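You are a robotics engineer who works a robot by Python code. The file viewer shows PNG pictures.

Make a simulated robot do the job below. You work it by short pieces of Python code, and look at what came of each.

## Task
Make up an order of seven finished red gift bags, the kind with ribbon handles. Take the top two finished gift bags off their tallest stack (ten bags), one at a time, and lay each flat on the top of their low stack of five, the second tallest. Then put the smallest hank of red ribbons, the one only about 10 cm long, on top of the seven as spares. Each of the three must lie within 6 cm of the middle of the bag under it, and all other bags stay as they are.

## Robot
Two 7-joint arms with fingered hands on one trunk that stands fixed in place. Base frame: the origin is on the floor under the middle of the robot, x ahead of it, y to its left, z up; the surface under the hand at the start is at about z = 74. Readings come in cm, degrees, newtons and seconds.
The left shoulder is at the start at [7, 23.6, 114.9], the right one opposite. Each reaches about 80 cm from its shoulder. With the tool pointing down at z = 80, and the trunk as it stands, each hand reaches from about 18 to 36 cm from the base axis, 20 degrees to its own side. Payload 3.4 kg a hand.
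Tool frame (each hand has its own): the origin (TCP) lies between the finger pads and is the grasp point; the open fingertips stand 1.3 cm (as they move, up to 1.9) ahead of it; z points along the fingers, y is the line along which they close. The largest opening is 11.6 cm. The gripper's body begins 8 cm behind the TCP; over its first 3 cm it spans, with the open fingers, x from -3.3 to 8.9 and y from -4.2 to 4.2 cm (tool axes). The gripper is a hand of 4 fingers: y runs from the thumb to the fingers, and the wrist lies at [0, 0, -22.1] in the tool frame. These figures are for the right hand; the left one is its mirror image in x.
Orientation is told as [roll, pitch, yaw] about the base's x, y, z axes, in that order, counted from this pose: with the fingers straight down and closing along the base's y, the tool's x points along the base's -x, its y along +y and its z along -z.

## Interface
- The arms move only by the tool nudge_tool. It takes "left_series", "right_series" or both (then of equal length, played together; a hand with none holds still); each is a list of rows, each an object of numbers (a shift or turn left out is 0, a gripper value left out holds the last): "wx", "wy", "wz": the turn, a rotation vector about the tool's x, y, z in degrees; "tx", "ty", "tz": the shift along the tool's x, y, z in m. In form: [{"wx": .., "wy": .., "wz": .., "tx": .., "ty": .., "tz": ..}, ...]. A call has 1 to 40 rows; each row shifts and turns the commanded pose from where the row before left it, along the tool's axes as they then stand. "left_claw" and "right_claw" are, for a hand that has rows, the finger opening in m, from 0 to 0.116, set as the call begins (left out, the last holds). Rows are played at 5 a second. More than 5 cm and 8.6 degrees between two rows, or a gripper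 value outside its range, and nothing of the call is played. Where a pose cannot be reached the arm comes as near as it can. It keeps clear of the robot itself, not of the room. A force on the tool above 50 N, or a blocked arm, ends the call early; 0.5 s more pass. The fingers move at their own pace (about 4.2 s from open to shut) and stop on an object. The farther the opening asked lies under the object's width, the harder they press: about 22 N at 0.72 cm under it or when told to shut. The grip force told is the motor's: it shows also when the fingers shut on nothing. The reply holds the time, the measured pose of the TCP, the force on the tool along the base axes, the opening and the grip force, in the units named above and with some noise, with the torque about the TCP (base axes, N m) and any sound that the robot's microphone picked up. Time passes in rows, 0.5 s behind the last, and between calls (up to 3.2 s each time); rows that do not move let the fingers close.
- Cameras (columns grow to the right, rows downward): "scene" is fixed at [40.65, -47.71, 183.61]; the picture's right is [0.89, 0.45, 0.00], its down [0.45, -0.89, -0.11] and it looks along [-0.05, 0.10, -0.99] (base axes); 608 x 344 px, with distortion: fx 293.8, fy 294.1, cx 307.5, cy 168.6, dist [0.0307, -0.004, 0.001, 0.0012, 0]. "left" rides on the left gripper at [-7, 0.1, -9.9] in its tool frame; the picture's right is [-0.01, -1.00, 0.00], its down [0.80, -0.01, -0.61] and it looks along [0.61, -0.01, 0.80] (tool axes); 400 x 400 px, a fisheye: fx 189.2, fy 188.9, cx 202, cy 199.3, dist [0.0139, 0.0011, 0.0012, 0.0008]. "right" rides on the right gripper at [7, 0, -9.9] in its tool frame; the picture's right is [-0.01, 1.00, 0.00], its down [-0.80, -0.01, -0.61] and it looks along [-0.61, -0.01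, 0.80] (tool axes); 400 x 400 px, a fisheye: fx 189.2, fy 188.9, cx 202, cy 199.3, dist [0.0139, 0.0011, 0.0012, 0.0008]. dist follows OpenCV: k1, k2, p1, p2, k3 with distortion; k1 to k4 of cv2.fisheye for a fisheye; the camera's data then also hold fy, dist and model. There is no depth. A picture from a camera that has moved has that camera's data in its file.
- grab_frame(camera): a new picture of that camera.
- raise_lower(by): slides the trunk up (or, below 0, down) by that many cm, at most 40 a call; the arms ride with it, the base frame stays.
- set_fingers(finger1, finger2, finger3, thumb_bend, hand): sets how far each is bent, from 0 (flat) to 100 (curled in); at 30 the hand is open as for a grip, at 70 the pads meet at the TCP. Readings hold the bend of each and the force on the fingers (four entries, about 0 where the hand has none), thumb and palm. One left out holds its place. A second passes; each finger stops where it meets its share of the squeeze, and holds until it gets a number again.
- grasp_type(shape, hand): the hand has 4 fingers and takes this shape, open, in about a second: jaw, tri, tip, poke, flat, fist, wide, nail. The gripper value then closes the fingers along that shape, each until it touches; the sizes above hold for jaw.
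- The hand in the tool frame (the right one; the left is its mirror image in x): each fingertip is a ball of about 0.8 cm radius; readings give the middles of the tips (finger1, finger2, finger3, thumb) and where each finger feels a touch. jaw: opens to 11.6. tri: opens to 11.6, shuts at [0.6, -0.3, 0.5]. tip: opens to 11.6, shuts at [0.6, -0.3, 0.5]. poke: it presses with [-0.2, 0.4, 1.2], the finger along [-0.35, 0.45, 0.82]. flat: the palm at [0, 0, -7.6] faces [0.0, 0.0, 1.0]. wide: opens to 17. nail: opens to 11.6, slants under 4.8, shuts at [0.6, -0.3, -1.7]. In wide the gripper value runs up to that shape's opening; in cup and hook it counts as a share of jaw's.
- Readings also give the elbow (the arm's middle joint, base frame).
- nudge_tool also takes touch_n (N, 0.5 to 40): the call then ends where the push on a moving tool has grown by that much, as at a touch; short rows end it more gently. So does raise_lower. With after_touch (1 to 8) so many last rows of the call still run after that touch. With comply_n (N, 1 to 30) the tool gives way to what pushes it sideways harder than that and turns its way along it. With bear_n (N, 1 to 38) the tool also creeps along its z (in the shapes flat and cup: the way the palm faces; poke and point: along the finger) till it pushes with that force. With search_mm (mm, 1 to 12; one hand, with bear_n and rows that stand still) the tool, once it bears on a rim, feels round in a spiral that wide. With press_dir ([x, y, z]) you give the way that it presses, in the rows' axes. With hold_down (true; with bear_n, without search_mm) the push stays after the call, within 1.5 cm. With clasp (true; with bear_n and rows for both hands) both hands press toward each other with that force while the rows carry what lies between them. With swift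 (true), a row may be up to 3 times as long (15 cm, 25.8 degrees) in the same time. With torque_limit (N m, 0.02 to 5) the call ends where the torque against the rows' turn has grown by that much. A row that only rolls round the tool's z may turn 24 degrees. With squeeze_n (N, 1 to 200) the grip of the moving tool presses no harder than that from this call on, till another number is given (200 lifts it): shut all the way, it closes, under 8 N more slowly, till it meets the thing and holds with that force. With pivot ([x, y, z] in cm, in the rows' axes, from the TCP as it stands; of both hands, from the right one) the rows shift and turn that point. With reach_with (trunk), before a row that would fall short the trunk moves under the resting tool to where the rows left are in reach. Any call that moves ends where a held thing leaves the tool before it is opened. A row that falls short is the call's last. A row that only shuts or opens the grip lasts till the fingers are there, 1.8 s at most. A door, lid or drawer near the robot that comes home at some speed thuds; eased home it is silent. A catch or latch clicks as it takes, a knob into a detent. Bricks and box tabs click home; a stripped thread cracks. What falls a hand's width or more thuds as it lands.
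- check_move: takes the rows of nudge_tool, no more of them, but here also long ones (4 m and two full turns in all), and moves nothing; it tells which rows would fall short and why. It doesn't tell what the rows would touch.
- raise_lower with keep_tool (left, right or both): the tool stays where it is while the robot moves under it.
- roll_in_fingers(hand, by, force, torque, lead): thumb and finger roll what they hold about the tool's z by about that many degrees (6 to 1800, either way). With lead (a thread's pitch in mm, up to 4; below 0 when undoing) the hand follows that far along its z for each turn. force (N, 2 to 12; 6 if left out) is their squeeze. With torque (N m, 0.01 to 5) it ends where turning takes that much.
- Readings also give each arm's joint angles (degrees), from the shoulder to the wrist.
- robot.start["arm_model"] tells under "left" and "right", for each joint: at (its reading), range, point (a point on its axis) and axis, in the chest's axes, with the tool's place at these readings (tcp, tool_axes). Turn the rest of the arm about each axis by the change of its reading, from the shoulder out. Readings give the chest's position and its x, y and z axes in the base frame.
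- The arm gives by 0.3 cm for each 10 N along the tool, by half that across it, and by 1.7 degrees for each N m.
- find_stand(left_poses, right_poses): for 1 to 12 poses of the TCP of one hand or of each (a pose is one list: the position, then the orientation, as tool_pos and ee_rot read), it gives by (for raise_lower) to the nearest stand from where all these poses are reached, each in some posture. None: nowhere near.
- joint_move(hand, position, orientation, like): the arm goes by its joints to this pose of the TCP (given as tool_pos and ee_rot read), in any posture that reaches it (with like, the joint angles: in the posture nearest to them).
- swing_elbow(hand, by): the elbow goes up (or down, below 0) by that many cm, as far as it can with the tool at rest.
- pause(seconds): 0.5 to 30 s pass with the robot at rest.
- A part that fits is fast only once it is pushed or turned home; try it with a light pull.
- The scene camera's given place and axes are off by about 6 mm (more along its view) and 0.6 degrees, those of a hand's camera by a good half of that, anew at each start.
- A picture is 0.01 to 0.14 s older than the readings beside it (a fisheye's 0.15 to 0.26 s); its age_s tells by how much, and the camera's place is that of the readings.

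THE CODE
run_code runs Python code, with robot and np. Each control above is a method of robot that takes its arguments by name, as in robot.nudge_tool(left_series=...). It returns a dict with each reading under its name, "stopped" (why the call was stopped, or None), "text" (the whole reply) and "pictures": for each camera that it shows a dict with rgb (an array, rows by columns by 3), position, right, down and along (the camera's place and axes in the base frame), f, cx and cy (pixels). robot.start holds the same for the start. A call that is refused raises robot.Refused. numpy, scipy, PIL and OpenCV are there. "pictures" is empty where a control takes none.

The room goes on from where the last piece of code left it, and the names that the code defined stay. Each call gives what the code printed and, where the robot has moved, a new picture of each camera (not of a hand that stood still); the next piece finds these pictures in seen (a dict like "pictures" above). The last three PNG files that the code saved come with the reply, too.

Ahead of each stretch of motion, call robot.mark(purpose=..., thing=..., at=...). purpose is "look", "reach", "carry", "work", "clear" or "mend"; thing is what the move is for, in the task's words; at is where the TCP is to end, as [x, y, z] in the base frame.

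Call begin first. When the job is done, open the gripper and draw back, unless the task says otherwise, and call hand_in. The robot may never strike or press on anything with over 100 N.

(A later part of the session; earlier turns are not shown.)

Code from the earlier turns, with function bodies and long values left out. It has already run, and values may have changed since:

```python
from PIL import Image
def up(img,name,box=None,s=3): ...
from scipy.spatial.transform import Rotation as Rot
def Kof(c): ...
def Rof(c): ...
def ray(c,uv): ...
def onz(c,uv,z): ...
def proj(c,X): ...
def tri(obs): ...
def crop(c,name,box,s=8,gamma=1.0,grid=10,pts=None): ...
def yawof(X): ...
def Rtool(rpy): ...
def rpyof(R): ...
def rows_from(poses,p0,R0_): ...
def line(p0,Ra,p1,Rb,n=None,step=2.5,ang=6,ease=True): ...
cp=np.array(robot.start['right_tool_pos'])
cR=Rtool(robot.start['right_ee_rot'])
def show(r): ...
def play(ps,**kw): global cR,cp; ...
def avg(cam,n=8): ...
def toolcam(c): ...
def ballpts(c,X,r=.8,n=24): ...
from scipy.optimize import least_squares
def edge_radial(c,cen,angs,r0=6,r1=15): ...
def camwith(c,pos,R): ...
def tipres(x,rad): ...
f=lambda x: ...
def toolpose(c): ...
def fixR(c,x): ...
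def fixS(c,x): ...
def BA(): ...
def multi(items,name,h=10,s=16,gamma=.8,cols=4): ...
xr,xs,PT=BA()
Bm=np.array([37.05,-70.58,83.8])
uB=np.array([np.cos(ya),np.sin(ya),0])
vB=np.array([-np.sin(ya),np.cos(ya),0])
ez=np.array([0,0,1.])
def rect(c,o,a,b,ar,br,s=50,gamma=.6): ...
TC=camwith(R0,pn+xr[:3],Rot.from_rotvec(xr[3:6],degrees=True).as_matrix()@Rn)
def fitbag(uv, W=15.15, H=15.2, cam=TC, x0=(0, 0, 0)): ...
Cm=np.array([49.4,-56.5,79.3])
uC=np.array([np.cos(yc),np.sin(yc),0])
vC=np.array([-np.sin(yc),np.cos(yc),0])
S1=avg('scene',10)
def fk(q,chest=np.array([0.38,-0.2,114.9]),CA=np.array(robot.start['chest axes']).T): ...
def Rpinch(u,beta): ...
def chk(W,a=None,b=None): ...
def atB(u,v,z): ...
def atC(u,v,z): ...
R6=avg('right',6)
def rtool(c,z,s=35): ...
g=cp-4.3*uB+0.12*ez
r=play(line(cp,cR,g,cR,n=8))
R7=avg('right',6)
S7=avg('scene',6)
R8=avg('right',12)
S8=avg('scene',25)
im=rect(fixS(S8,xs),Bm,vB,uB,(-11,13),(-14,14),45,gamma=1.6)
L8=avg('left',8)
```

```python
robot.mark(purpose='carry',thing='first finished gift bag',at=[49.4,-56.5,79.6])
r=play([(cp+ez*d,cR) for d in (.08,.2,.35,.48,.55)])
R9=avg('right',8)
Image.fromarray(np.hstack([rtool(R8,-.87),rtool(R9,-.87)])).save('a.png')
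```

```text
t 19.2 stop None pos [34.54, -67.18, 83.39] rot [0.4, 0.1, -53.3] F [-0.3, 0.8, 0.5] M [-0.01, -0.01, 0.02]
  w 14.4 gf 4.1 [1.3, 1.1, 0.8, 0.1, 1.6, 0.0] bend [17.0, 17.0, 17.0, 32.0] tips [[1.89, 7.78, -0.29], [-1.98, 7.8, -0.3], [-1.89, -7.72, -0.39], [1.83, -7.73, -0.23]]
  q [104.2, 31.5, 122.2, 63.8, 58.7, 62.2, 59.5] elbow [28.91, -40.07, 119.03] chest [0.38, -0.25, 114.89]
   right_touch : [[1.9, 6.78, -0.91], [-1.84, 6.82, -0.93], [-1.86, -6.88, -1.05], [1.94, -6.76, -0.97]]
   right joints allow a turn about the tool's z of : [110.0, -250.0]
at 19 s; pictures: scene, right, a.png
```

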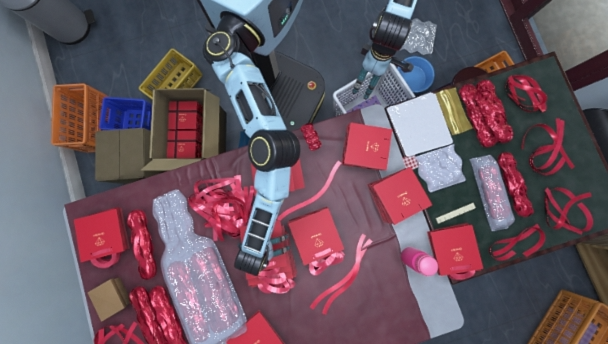

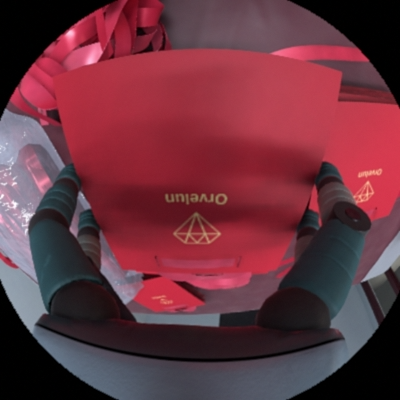

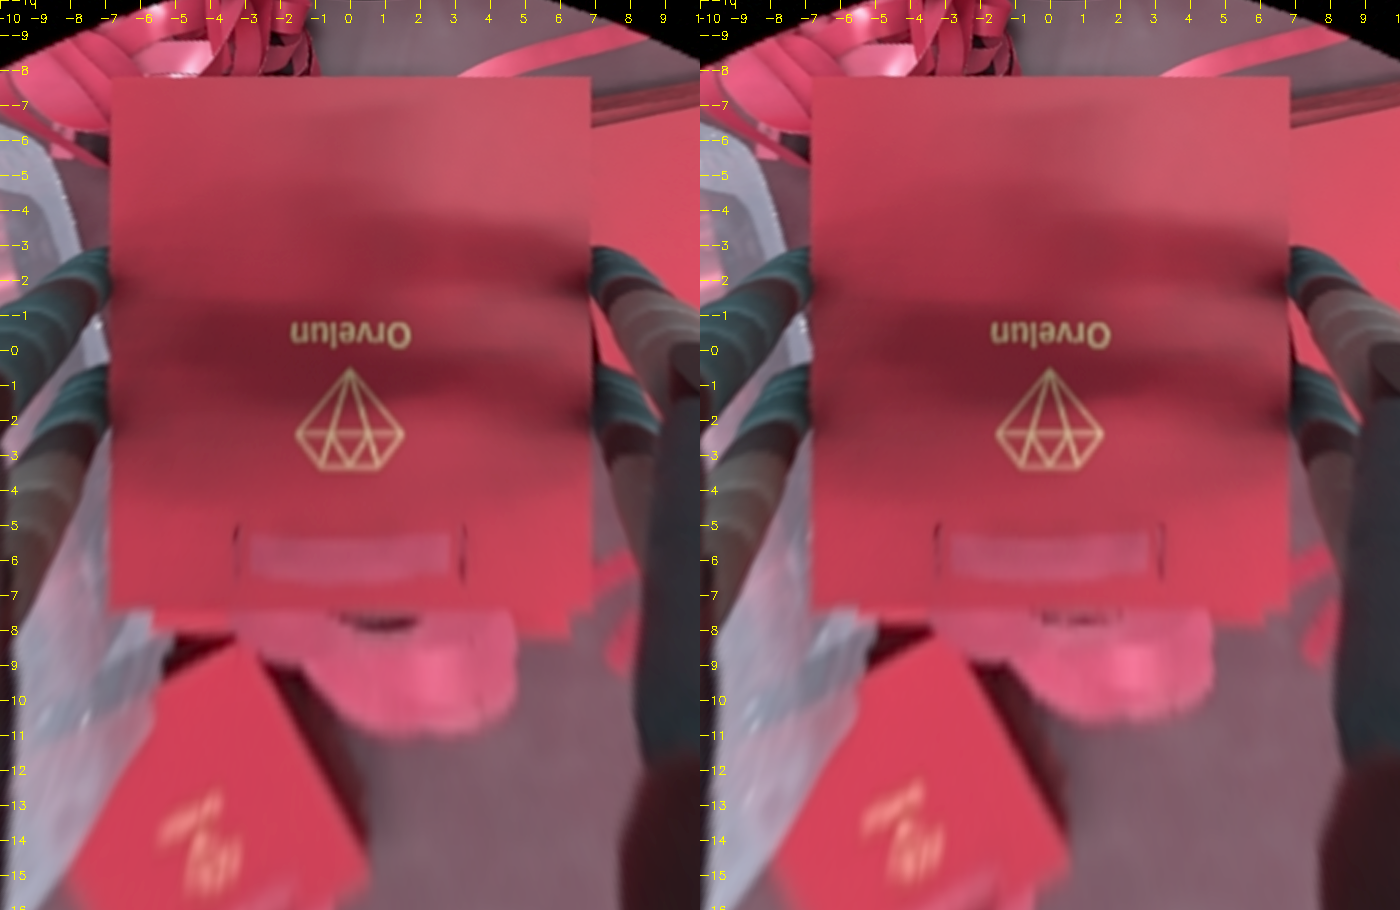

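```python
robot.mark(purpose='carry',thing='first finished gift bag',at=[49.4,-56.5,79.6])
r=play([(cp+ez*d+uB*e,cR) for d,e in ((.2,0),(.5,0),(.9,.2),(1.3,.6),(1.6,1.1),(1.7,1.4))])
R10=avg('right',8);S10=avg('scene',10)
Image.fromarray(np.hstack([rtool(R9,-.87),rtool(R10,-.87)])).save('a.png')
Image.fromarray(rect(fixS(S10,xs),Bm,vB,uB,(-11,13),(-14,14),35,gamma=1.6)).save('b.png')
```

```text
t 20.9 stop None pos [35.56, -68.22, 85.04] rot [0.3, 0.1, -53.3] F [-0.6, 0.1, -0.7] M [-0.02, 0.06, -0.02]
  w 14.11 gf 3.4 [2.0, 1.4, 1.1, 0.1, 2.2, 0.0] bend [19.0, 19.0, 19.0, 32.0] tips [[1.89, 7.69, -0.24], [-1.85, 7.68, -0.18], [-1.92, -7.58, -0.24], [1.95, -7.54, -0.15]]
  q [103.8, 33.1, 120.7, 58.1, 57.7, 65.9, 62.3] elbow [28.21, -40.61, 118.55] chest [0.39, -0.26, 114.89]
   right_touch : [[1.92, 6.67, -0.91], [-1.88, 6.68, -0.89], [-1.88, -6.7, -0.93], [1.92, -6.56, -0.86]]
   right joints allow a turn about the tool's z of : [110.0, -250.0]
at 21 s; pictures: scene, right, a.png, b.png
```

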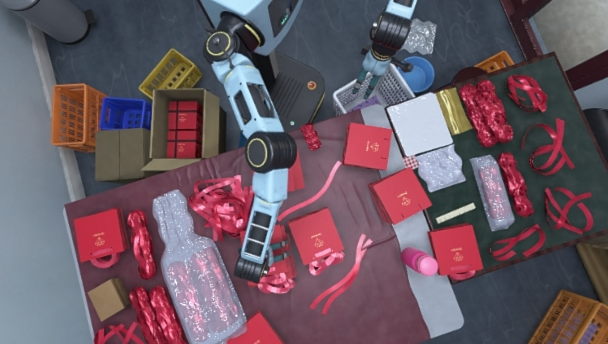

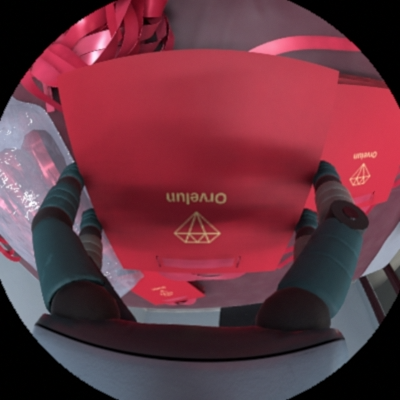

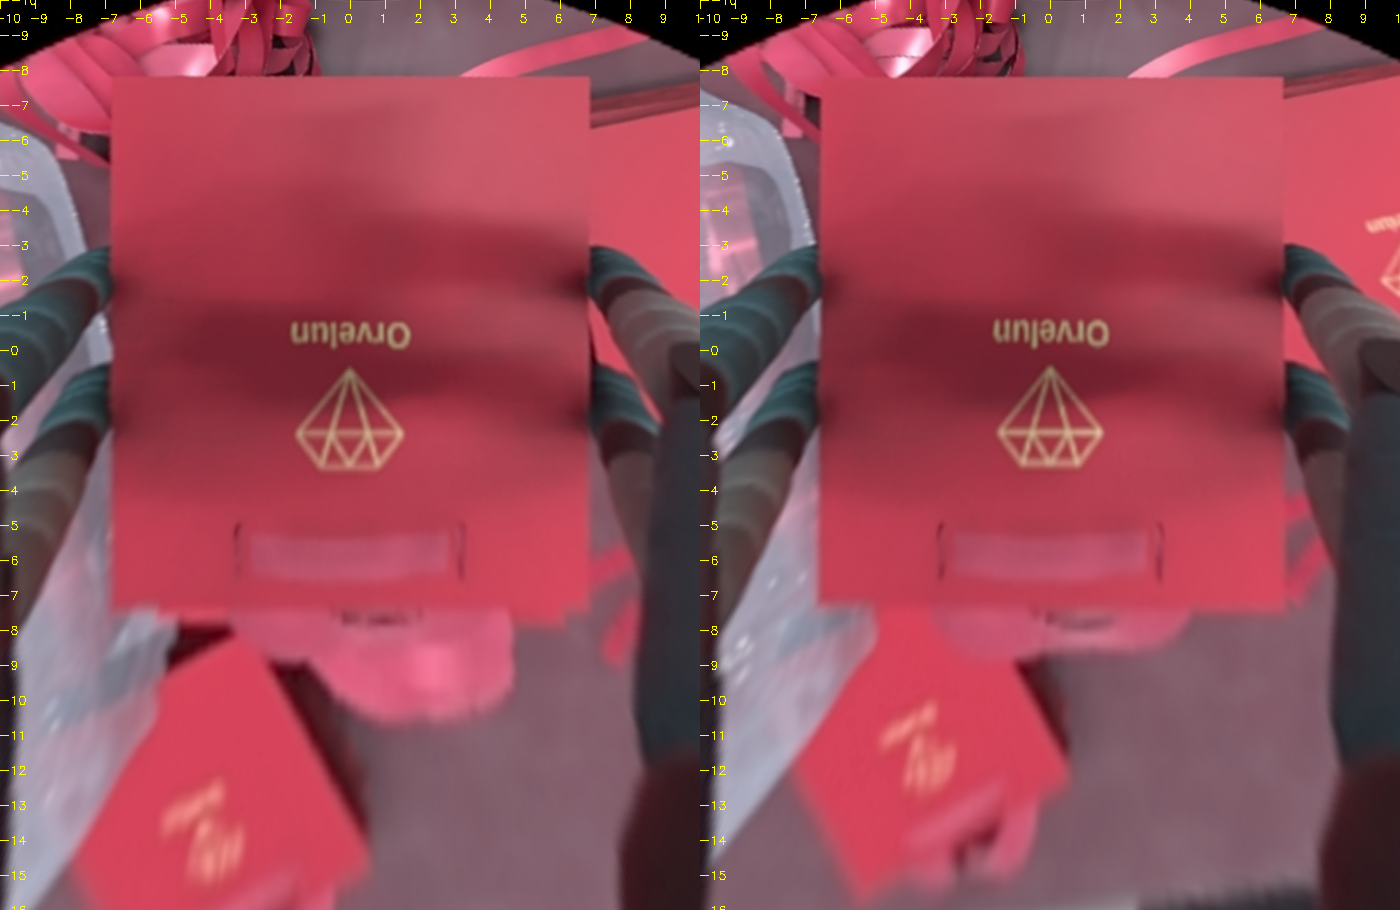

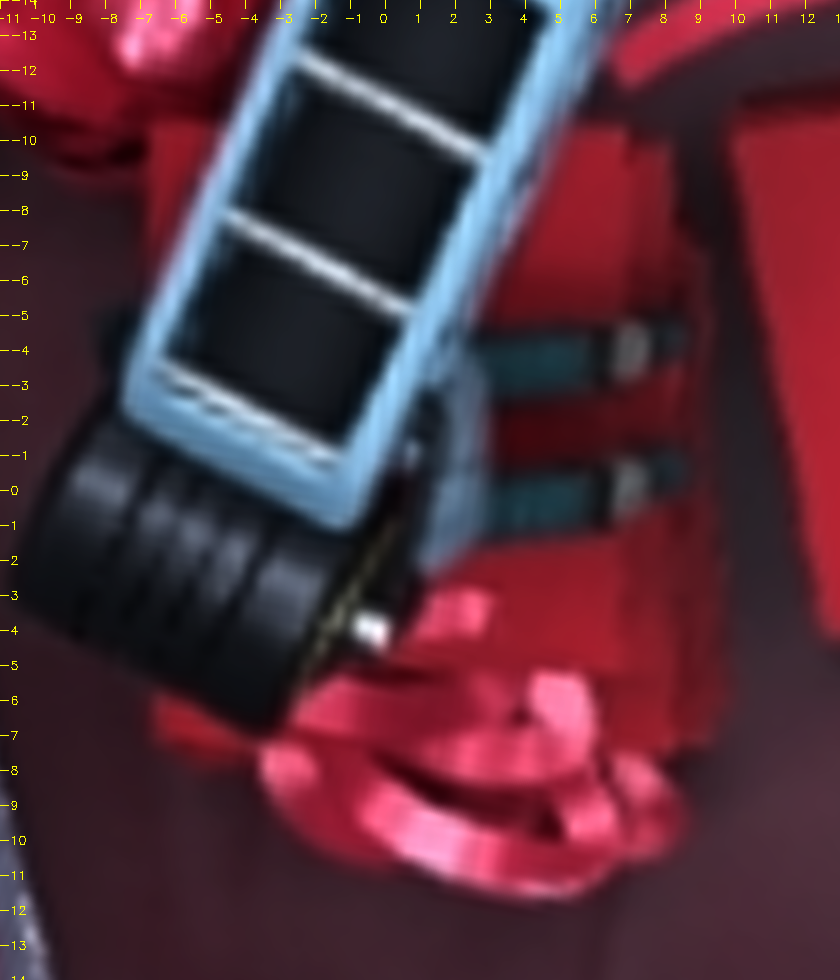

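```python
from scipy.interpolate import BSpline
def curve(ctrl,Ra,Rb,n,rot_end=1.0,rot_start=0.0):
    ctrl=np.array(ctrl,float);k=min(2,len(ctrl)-1)
    t=np.r_[[0]*k,np.linspace(0,1,len(ctrl)-k+1),[1]*k];X=BSpline(t,ctrl,k)(np.linspace(0,1,400))
    L=np.r_[0,np.cumsum(np.linalg.norm(np.diff(X,axis=0),axis=1))];L/=L[-1]
    w=Rot.from_matrix(Ra.T@Rb).as_rotvec();out=[]
    for i in range(1,n+1):
        s=i/n;s=.3*s+.7*(.5-.5*np.cos(np.pi*s))
        a=np.clip((s-rot_start)/(rot_end-rot_start),0,1)
        out.append((np.array([np.interp(s,L,X[:,j]) for j in range(3)]),Ra@Rot.from_rotvec(w*a).as_matrix()))
    return out
RC=Rtool([0,0,-41.8]);g=atC(.2,.4,80.0)
robot.mark(purpose='carry',thing='first finished gift bag',at=[float(v) for v in g])
ps=curve([cp,atC(.2,-3,85.3),atC(.2,.4,85.2),atC(.2,.4,81.2)],cR,RC,14,rot_end=.8)
r=play(ps)
if r['stopped'] is None:
    r=play(line(cp,cR,g,RC,n=4),touch_n=2)
R11=avg('right',8);S11=avg('scene',10)
Image.fromarray(np.hstack([rtool(R10,-.87),rtool(R11,-.87)])).save('a.png')
crop(R11,'b.png',(0,0,400,400),3,grid=20)
```

```text
t 23.2 stop stopped in row 10 (right hand): the held thing left the tool; the commanded pose is now the measured one pos [47.26, -58.69, 85.21] rot [-0.1, 0.1, -43.3] F [0.1, 0.6, 0.5] M [0.0, 0.01, -0.01]
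  w 13.91 gf 0.1 [0.0, 0.0, 0.1, 0.0, 0.1, 0.0] bend [17.0, 17.0, 17.0, 31.0] tips [[1.86, 7.79, -0.35], [-1.88, 7.79, -0.27], [-1.94, -7.78, -0.33], [1.84, -7.8, -0.16]]
  q [101.1, 17.6, 124.1, 56.1, 58.1, 66.7, 69.7] elbow [31.94, -33.98, 118.12] chest [0.47, -0.15, 114.95]
   right joints allow a turn about the tool's z of : [100.0, -250.0]
   stopped in row 10 (right hand) : the held thing left the tool; the commanded pose is now the measured one
at 23 s; pictures: scene, right, a.png, b.png
```

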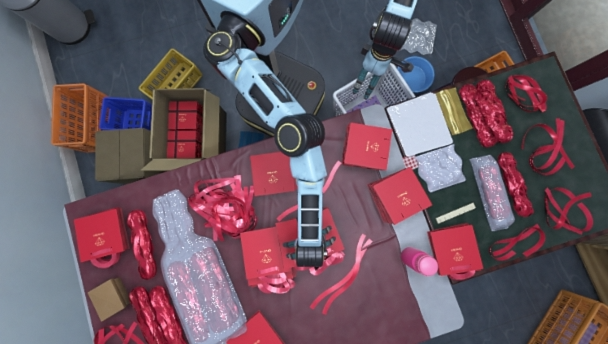

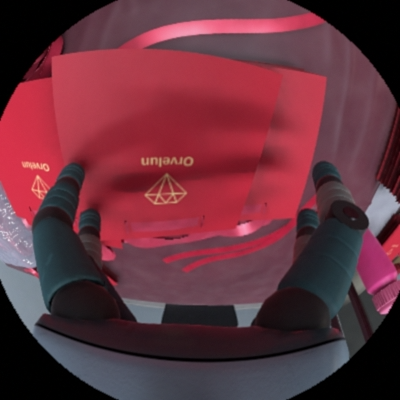

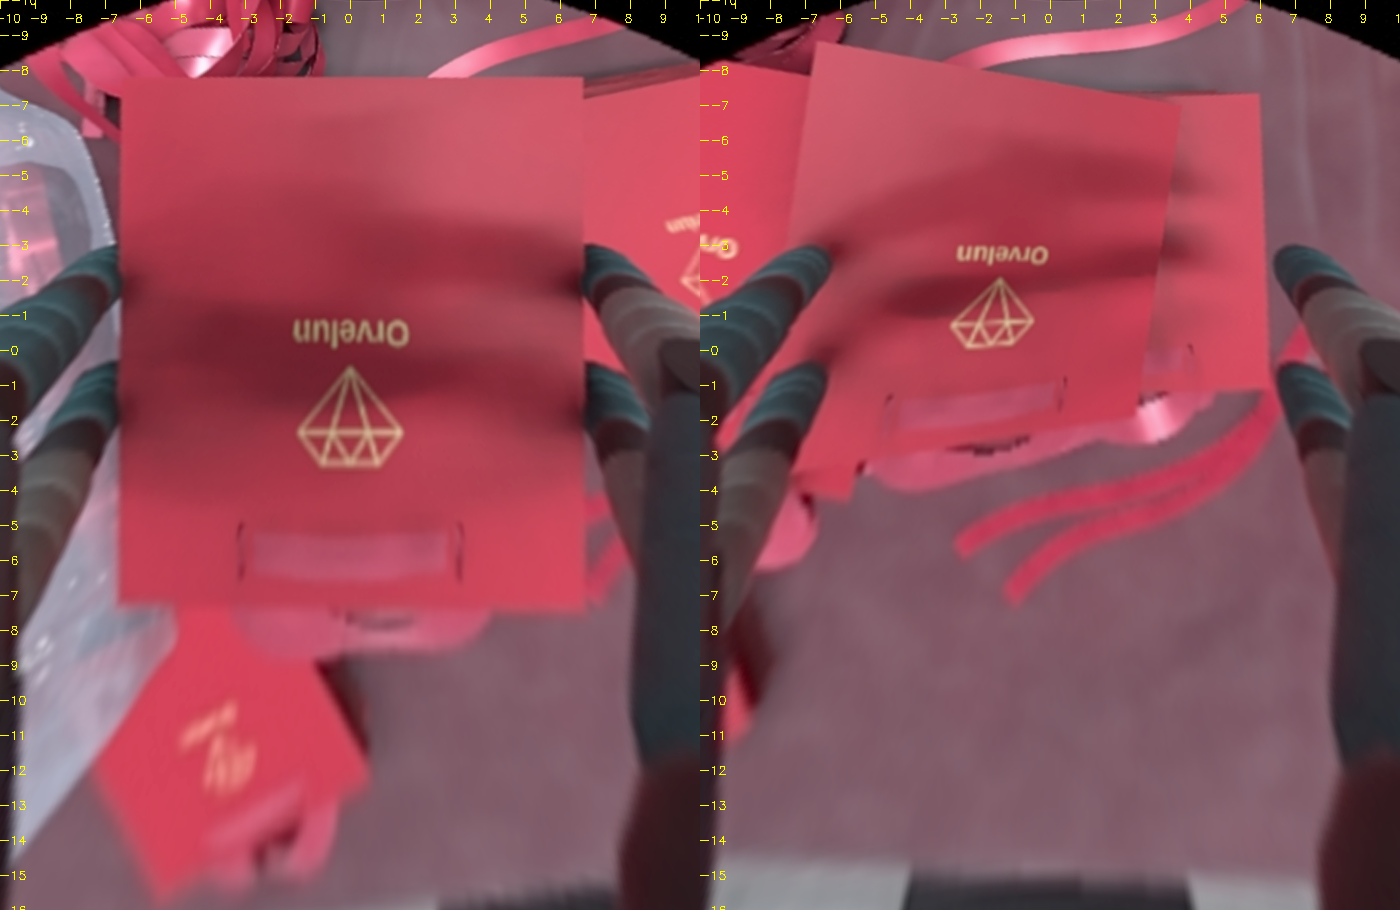

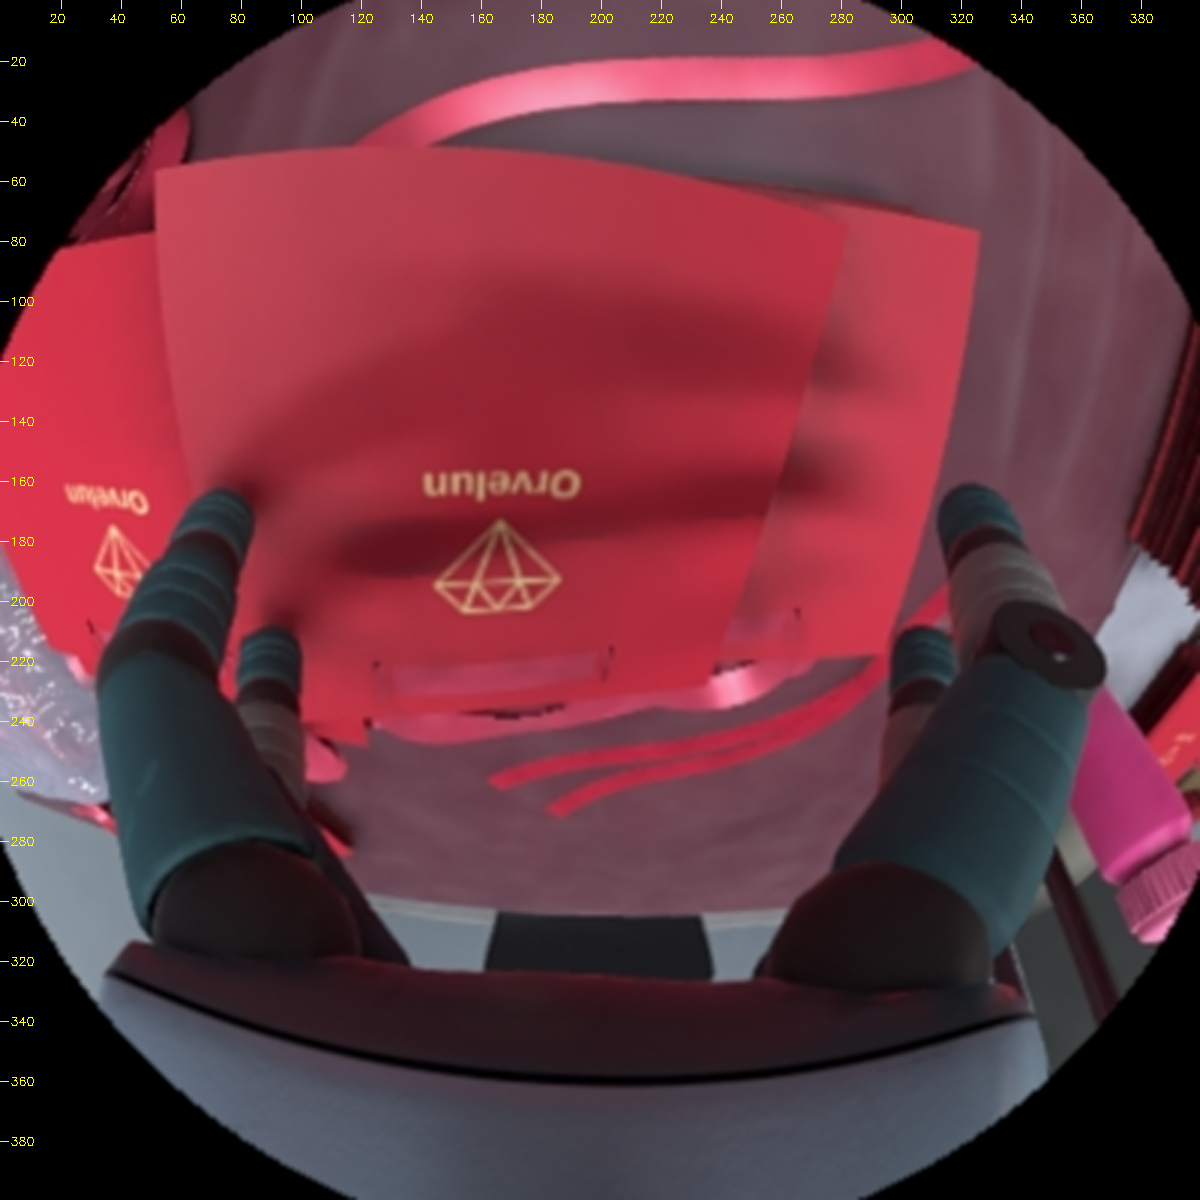

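```python
R12=avg('right',16);S12=avg('scene',16)
x,e=fitbag([(51.5,56),(282.5,75.5),(237.5,228),None],15.0,15.2,x0=(0,-3,3));print(x,e)
def fit2(obs,cam,x0,prior=100):
    M=np.array([o[0] for o in obs],float);U=np.array([o[1] for o in obs],float)
    f=lambda x:np.r_[(proj(cam,Rot.from_rotvec(x[3:],degrees=True).apply(M)+x[:3])-U).ravel(),x[3:5]/prior]
    s=least_squares(f,np.r_[x0,0,0,0.]);return s.x,s.fun
W,H=15.0,15.2
MK=dict(nl=[H/2,-W/2,0],nr=[H/2,W/2,0],fr=[-H/2,W/2,0],fl=[-H/2,-W/2,0],l0=[-.75,0,0],l1=[-2.6,-1.65,0],l2=[-2.6,1.65,0])
x,e=fit2([(MK['nl'],(51.5,56)),(MK['nr'],(282.5,75.5)),(MK['fr'],(237.5,228)),(MK['l0'],(166.3,173.3)),(MK['l1'],(144.7,194.3)),(MK['l2'],(186.3,192.3))],TC,(0,-3,3));print(x,e)
def inB(p): d=np.array(p)-Bm;return np.array([d@uB,d@vB,p[2]])
def inC(p): d=np.array(p)-Cm;return np.array([d@uC,d@vC,p[2]])
def tobase(x,m): return cp+cR@(Rot.from_rotvec(x[3:],degrees=True).apply(m)+x[:3])
for k in ('nl','nr','fr','fl'):
    p=tobase(x,MK[k]);print(k,p,inB(p),inC(p))
print('mid',inC(tobase(x,[0,0,0])));xA=x
x,e=fit2([(MK['nr'],(326,76.5)),(MK['fr'],(295.3,217)),([-6,3.55,0],(265,207))],TC,(0,3,6),prior=.3);print(x,e)
for k in ('nl','nr','fr','fl'):
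    p=tobase(x,MK[k]);print('C',k,inC(p))
x,e=fit2([(MK['l0'],(37,175.5)),(MK['l1'],(31,188)),(MK['fl'],(15,216))],TC,(0,-13,3),prior=.3);print(x,e)
for k in ('nl','nr','fr','fl'):
    p=tobase(x,MK[k]);print('B2',k,inB(p))
o=Bm.copy();o[2]=82.85
Image.fromarray(rect(fixS(S12,xs),o,vB,uB,(-11,30),(-16,14),30,gamma=1.6)).save('a.png')
t=camwith(R12,cp+cR@TC['position'],cR@Rof(TC))
Image.fromarray(rect(t,o,vB,uB,(-11,30),(-16,14),30,gamma=1.)).save('b.png')
```

```text
[ 0.85 -2.59  3.16  7.98  2.48  8.11] [ 1.82  1.95  1.99 -3.01 -3.26  1.52  5.32  1.65]
[ 0.73 -2.12  2.84 15.47  0.54  8.3 ] [ 0.09  0.28  0.18 -0.8  -1.34  0.5   0.51 -0.36  0.27  0.16  0.16  0.25
  0.15  0.01]
nl [ 34.87 -58.26  84.33] [-11.15   5.68  84.33] [ -9.66 -10.99  84.33]
nr [ 46.22 -49.3   80.3 ] [-11.48  20.13  80.3 ] [-7.17  3.24 80.3 ]
fr [ 55.66 -61.21  80.43] [ 3.72 20.5  80.43] [ 7.81  0.66 80.43]
fl [ 44.32 -70.16  84.46] [ 4.04  6.06 84.46] [  5.32 -13.57  84.46]
mid [-0.93 -5.16 82.38]
[ 0.    3.29  5.83 -0.03 -0.02 -2.28] [ 0.05 -0.13 -0.69 -0.43  0.55  0.49 -0.09 -0.05]
C nl [-7.56 -7.39 79.39]
C nr [-7.77  7.61 79.38]
C fr [ 7.43  7.82 79.35]
C fl [ 7.64 -7.18 79.37]
[  1.55 -14.43   2.26   0.02  -0.01  10.59] [-0.17 -0.7   0.15  1.09  0.07 -0.44  0.06 -0.03]
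B2 nl [-10.16  -6.56  83.  ]
B2 nr [-9.93  8.44 82.97]
B2 fr [ 5.27  8.2  82.95]
B2 fl [ 5.03 -6.8  82.99]
at 23 s; pictures: a.png, b.png
```

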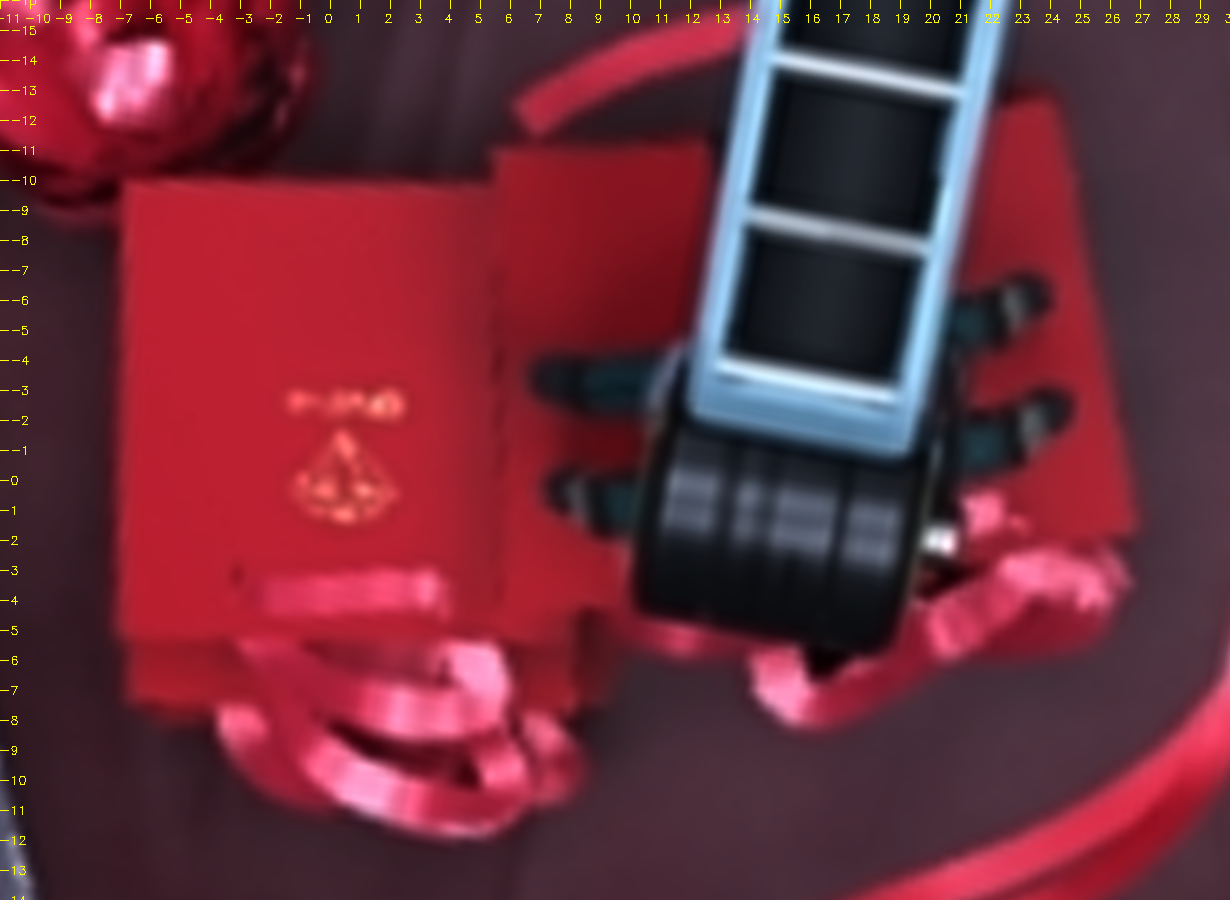

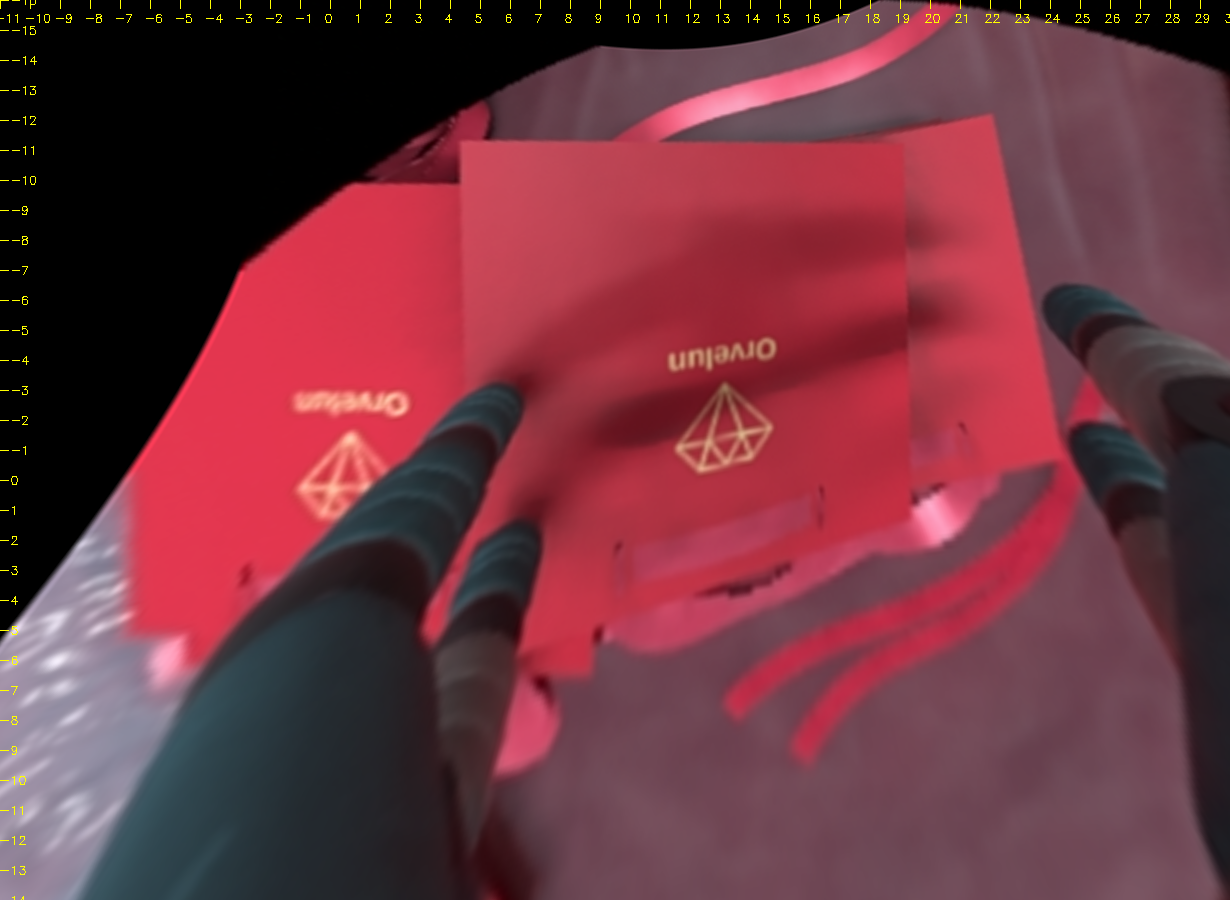

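```python
def Rroll(yaw,roll):
    u=np.array([np.cos(np.radians(yaw)),np.sin(np.radians(yaw)),0])
    return Rot.from_rotvec(-u*np.radians(roll)).as_matrix()@Rtool([0,0,yaw])
Rg=Rroll(-51.6,14.5);g=atB(-3.5,13.0,81.85);print(Rg[:,1],Rg[:,2]@vB)
ps=curve([cp,g-3.0*Rg[:,2],g],cR,Rg,10,rot_end=.6)
for p,R in ps: print(inB(p+R@[0,-9.3,-1.25]),inB(p+R@[0,9.3,-1.25]),inB(p+R@[0,-7.8,-.3]))
print(robot.check_move(right_series=rows_from(ps,cp,cR))['text'])
robot.mark(purpose='mend',thing='first finished gift bag',at=[float(v) for v in g])
r=play(ps,right_claw=0.168,touch_n=4)
R13=avg('right',8)
Image.fromarray(rtool(R13,-.55,45)).save('a.png')
```

```text
[ 0.76  0.6  -0.25] -0.2503052630646438
[-1.91  5.97 86.59] [-4.83 24.33 86.19] [-2.14  7.43 85.61]
[-2.12  5.69 86.75] [-4.69 24.08 85.73] [-2.32  7.12 85.72]
[-2.4   5.38 86.89] [-4.49 23.77 85.04] [-2.56  6.77 85.8 ]
[-2.71  5.12 86.98] [-4.23 23.44 84.14] [-2.83  6.45 85.81]
[-3.05  4.94 87.01] [-3.94 23.1  83.11] [-3.11  6.2  85.76]
[-3.28  4.81 86.85] [-3.72 22.81 82.19] [-3.31  6.02 85.55]
[-3.29  4.6  86.34] [-3.73 22.61 81.69] [-3.32  5.82 85.05]
[-3.29  4.46 85.91] [-3.73 22.46 81.25] [-3.32  5.67 84.61]
[-3.29  4.36 85.58] [-3.73 22.37 80.93] [-3.32  5.58 84.29]
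[-3.29  4.31 85.39] [-3.73 22.31 80.73] [-3.32  5.53 84.09]
every row is in reach
right fingertips at the last pose, as now bent (base frame): [[50.2, -53.7, 80.2], [52.5, -56.7, 80.2], [40.7, -66.1, 84.1], [38.3, -63.1, 84.0]]
t 25.8 stop None pos [45.34, -59.99, 81.91] rot [-14.5, 0.1, -51.5] F [-0.2, 0.7, -1.2] M [-0.02, 0.01, 0.03]
  w 17.02 gf 0.0 [0.0, 0.1, 0.0, 0.0, 0.0, 0.0] bend [0.0, 0.0, 0.0, 0.0] tips [[1.87, 9.4, -1.31], [-1.87, 9.26, -1.29], [-1.94, -9.32, -1.22], [1.9, -9.25, -1.36]]
  q [90.7, 14.4, 119.0, 50.0, 54.4, 66.9, 87.0] elbow [33.26, -32.88, 113.52] chest [0.46, -0.18, 114.95]
   right joints allow a turn about the tool's z of : [80.0, -270.0]
at 26 s; pictures: scene, right, a.png
```

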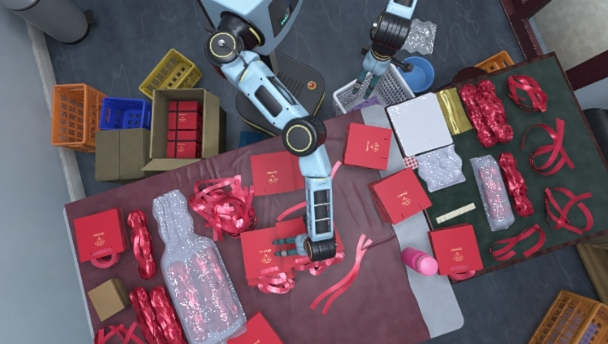

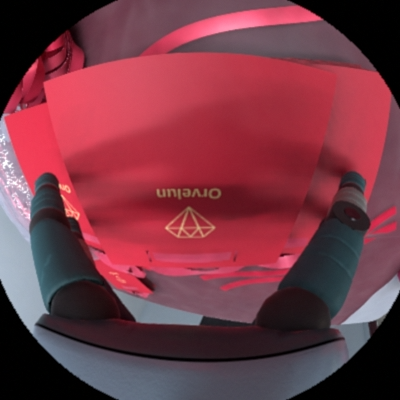

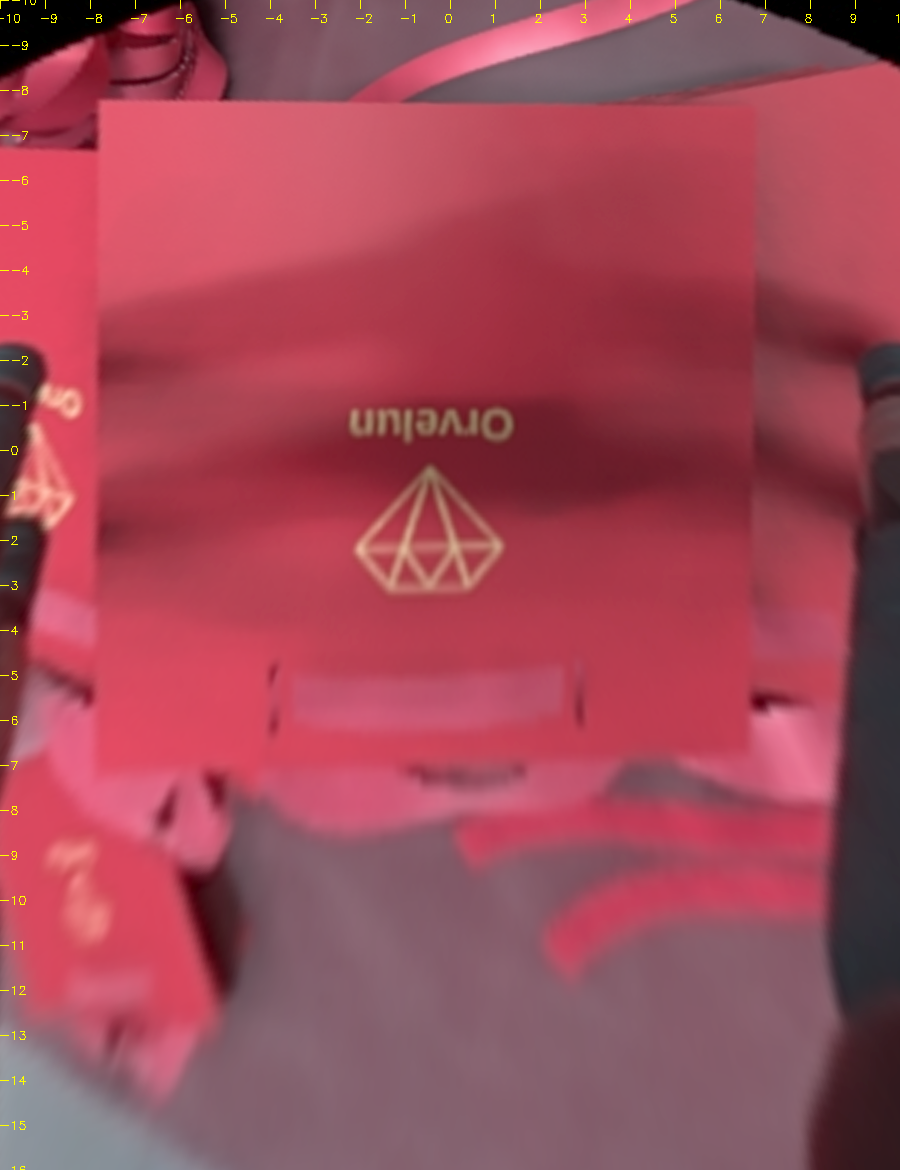

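```python
g=cp+cR@np.array([0,-.25,.35]);Rg=Rroll(-51.6,13.7)
robot.mark(purpose='mend',thing='first finished gift bag',at=[float(v) for v in g])
r=play(line(cp,cR,g,Rg,n=2)+[(g,Rg)]*5,right_claw=0.09,squeeze_n=4)
R14=avg('right',8)
Image.fromarray(rtool(R14,-.55,45)).save('a.png')
```

```text
t 27.6 stop None pos [45.11, -60.03, 81.66] rot [-13.8, 0.0, -51.5] F [0.1, 0.0, 1.4] M [0.0, 0.04, -0.01]
  w 14.62 gf 3.7 [1.8, 1.0, 1.4, 0.0, 1.1, 0.1] bend [14.0, 14.0, 14.0, 32.0] tips [[1.95, 8.11, -0.29], [-1.89, 8.16, -0.33], [-1.9, -8.12, -0.49], [1.9, -8.11, -0.48]]
  q [90.6, 14.8, 119.3, 50.3, 54.8, 66.4, 86.3] elbow [32.6, -33.07, 113.66] chest [0.44, -0.14, 114.95]
   left_mean force : [-0.16, -0.07, -0.21]
   right_mean force : [0.35, 0.18, 1.66]
   right_touch : [[1.91, 7.57, -0.4], [-1.8, 7.67, -0.23], [-1.89, -7.19, -1.0], [1.77, -7.19, -0.98]]
   right joints allow a turn about the tool's z of : [90.0, -270.0]
at 28 s; pictures: scene, right, a.png
```

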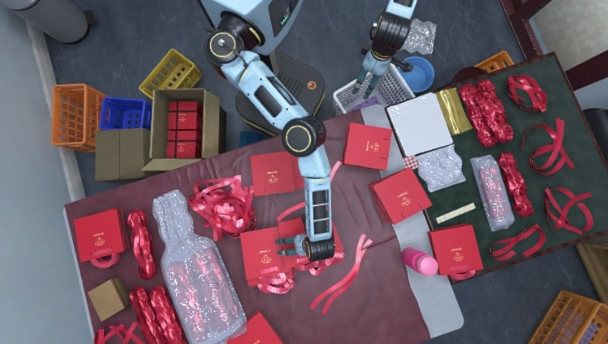

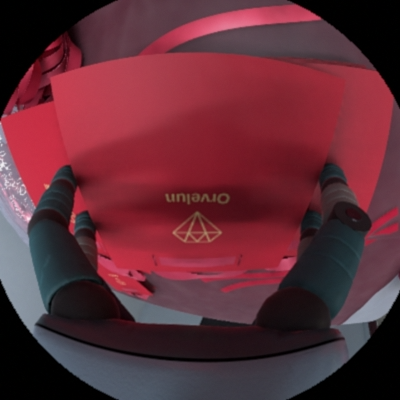

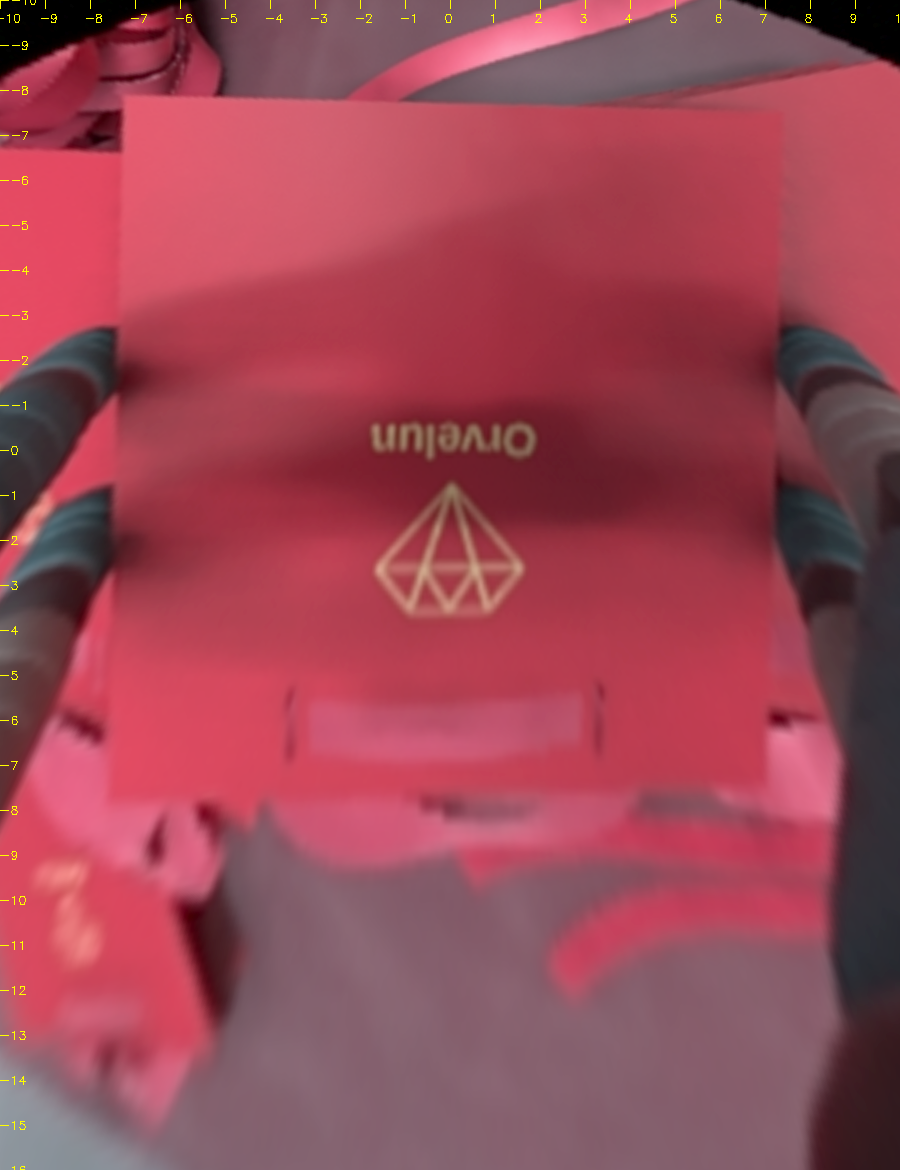

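```python
from scipy.interpolate import PchipInterpolator
g=atC(.1,.4,80.0);p0=cp.copy()
robot.mark(purpose='carry',thing='first finished gift bag',at=[float(v) for v in g])
key=np.array([[0,0,p0[2],13.7],[4,.02,p0[2]+.3,13.7],[7,.2,p0[2]+.7,13.7],[11,.7,82.3,13],[13,.92,81.9,10.5],[16,1,80.9,3.5],[18,1,80.4,0]])
I=PchipInterpolator(key[:,0],key[:,1:]);ps=[]
for i in range(1,19):
    s,z,ro=I(i);p=p0+s*(g-p0);p[2]=z;ps.append((p,Rroll(-51.6+s*9.8,ro)))
for p,R in ps: print(inB(p+R@[1.9,-7.9,-.3]),inB(p+R@[0,7.9,-.3]))
r=play(ps)
R15=avg('right',8)
Image.fromarray(rtool(R15,-.55,45)).save('a.png')
```

```text
[-5.2   5.03 83.79] [-3.68 20.42 80.05]
[-5.2   5.05 83.86] [-3.69 20.45 80.12]
[-5.19  5.09 83.94] [-3.7  20.48 80.2 ]
[-5.19  5.14 84.04] [-3.71 20.54 80.29]
[-5.15  5.33 84.18] [-3.77 20.74 80.44]
[-5.08  5.72 84.35] [-3.88 21.14 80.61]
[-5.    6.18 84.44] [-4.01 21.62 80.69]
[-4.9   6.77 84.44] [-4.17 22.23 80.71]
[-4.77  7.53 84.43] [-4.38 23.01 80.74]
[-4.62  8.35 84.41] [-4.61 23.84 80.77]
[-4.49  9.1  84.37] [-4.82 24.61 80.82]
[-4.35  9.83 84.11] [-5.03 25.38 80.8 ]
[-4.24 10.33 83.63] [-5.18 25.96 80.76]
[-4.19 10.52 83.05] [-5.25 26.23 80.73]
[-4.15 10.64 82.33] [-5.31 26.42 80.72]
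[-4.13 10.66 81.68] [-5.33 26.5  80.72]
[-4.12 10.64 81.16] [-5.33 26.5  80.71]
[-4.12 10.63 80.7 ] [-5.33 26.5  80.7 ]
t 31.7 stop None pos [49.81, -56.18, 80.39] rot [0.1, -0.1, -42.0] F [-0.2, 0.0, 0.0] M [0.03, -0.02, 0.02]
  w 14.09 gf 3.8 [1.3, 1.0, 1.6, 0.1, 0.9, 0.0] bend [19.0, 19.0, 19.0, 32.0] tips [[1.9, 7.7, -0.21], [-1.94, 7.56, -0.29], [-1.82, -7.65, -0.17], [1.9, -7.58, -0.27]]
  q [93.2, 16.5, 126.7, 49.5, 61.4, 64.3, 73.4] elbow [32.7, -33.58, 114.43] chest [0.46, -0.18, 114.95]
   right_touch : [[1.87, 6.96, -0.36], [-1.84, 6.77, -0.47], [-1.9, -6.67, -0.85], [1.79, -6.59, -0.95]]
   right joints allow a turn about the tool's z of : [100.0, -250.0]
at 32 s; pictures: scene, right, a.png
```

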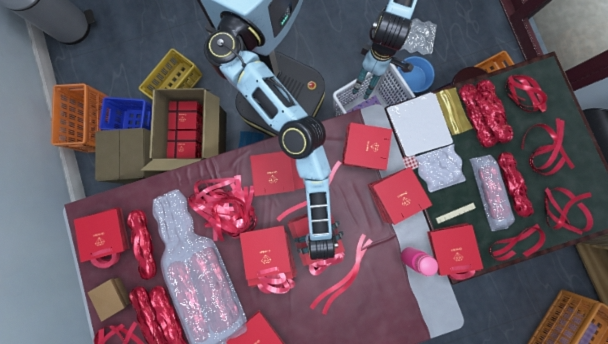

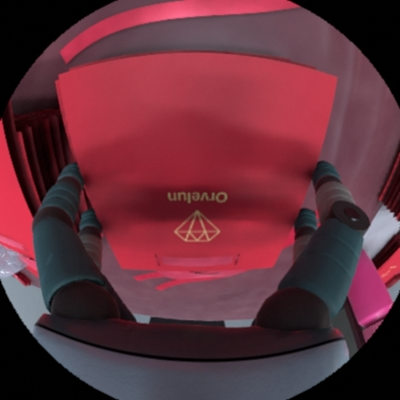

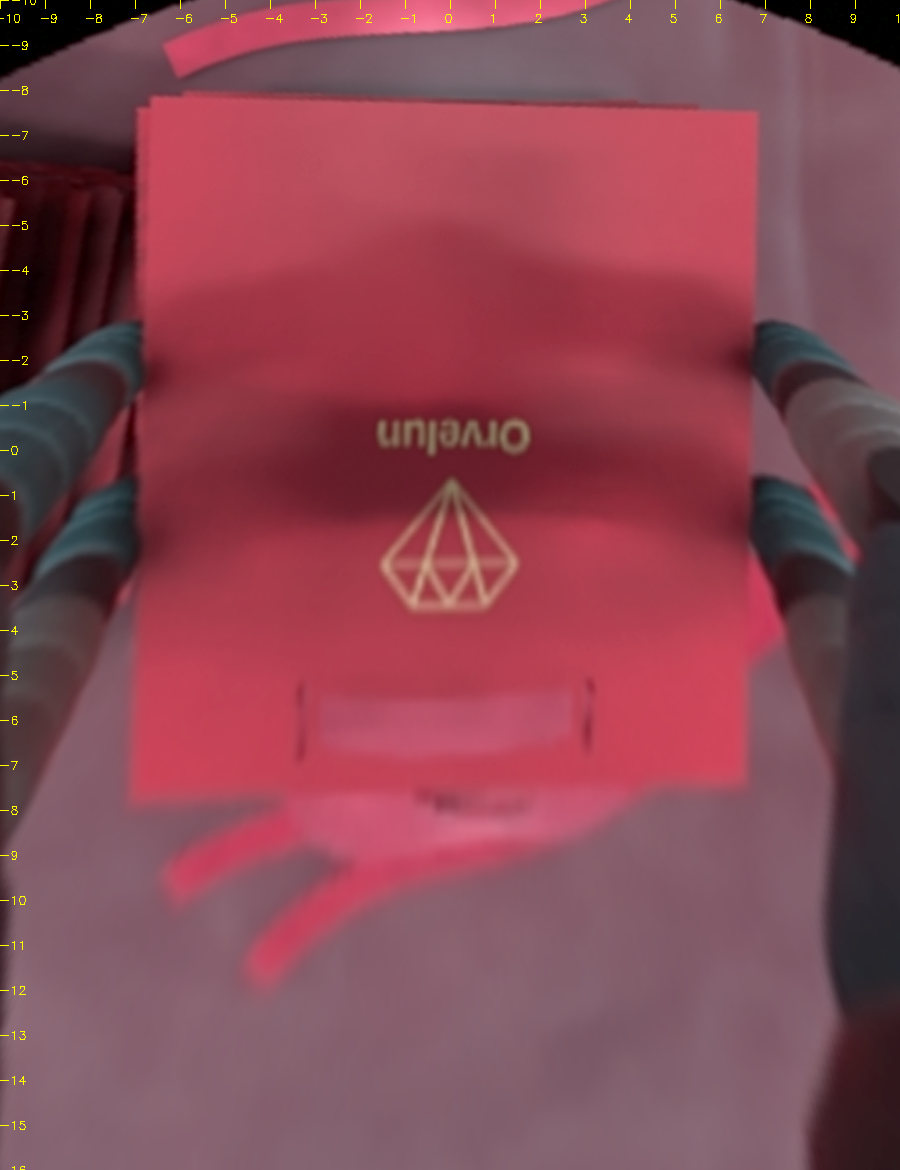

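```python
g=cp.copy();g[2]=79.9
robot.mark(purpose='carry',thing='first finished gift bag',at=[float(v) for v in g])
r=play(line(cp,cR,g,cR,n=3),touch_n=2)
robot.mark(purpose='clear',thing='first finished gift bag',at=[float(v) for v in cp+ez*.5])
r=play([(cp,cR)]*3+[(cp+ez*.15,cR),(cp+ez*.5,cR)],right_claw=0.159)
R16=avg('right',6)
Image.fromarray(rtool(R16,.15,45)).save('a.png')
```

```text
t 32.8 stop None pos [49.82, -56.28, 79.9] rot [0.1, -0.1, -42.0] F [-0.3, 0.5, 1.5] M [-0.01, 0.04, -0.01]
  w 14.09 gf 4.4 [1.4, 1.0, 1.5, 0.0, 1.4, 0.0] bend [19.0, 20.0, 19.0, 32.0] tips [[1.9, 7.7, -0.21], [-1.94, 7.56, -0.29], [-1.79, -7.62, -0.21], [1.9, -7.58, -0.27]]
  q [92.4, 16.8, 127.0, 48.7, 61.6, 64.1, 73.6] elbow [32.61, -33.53, 114.3] chest [0.45, -0.14, 114.95]
   right_touch : [[1.91, 6.92, -0.4], [-1.82, 6.8, -0.36], [-1.93, -6.83, -0.65], [1.78, -7.03, -0.31]]
   right joints allow a turn about the tool's z of : [100.0, -250.0]
t 34.9 stop None pos [49.8, -56.29, 80.39] rot [0.1, -0.1, -42.0] F [0.3, -0.2, 0.7] M [0.01, -0.01, 0.01]
  w 15.85 gf 0.2 [0.0, 0.1, 0.0, 0.0, 0.1, 0.1] bend [7.0, 5.0, 6.0, 20.0] tips [[1.91, 8.68, -0.88], [-1.9, 8.77, -0.89], [-1.9, -8.8, -0.87], [1.87, -8.75, -0.87]]
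  q [93.0, 16.7, 126.7, 49.1, 61.5, 64.4, 73.5] elbow [32.64, -33.76, 114.25] chest [0.46, -0.16, 114.95]
   right joints allow a turn about the tool's z of : [100.0, -250.0]
at 35 s; pictures: scene, right, a.png
```

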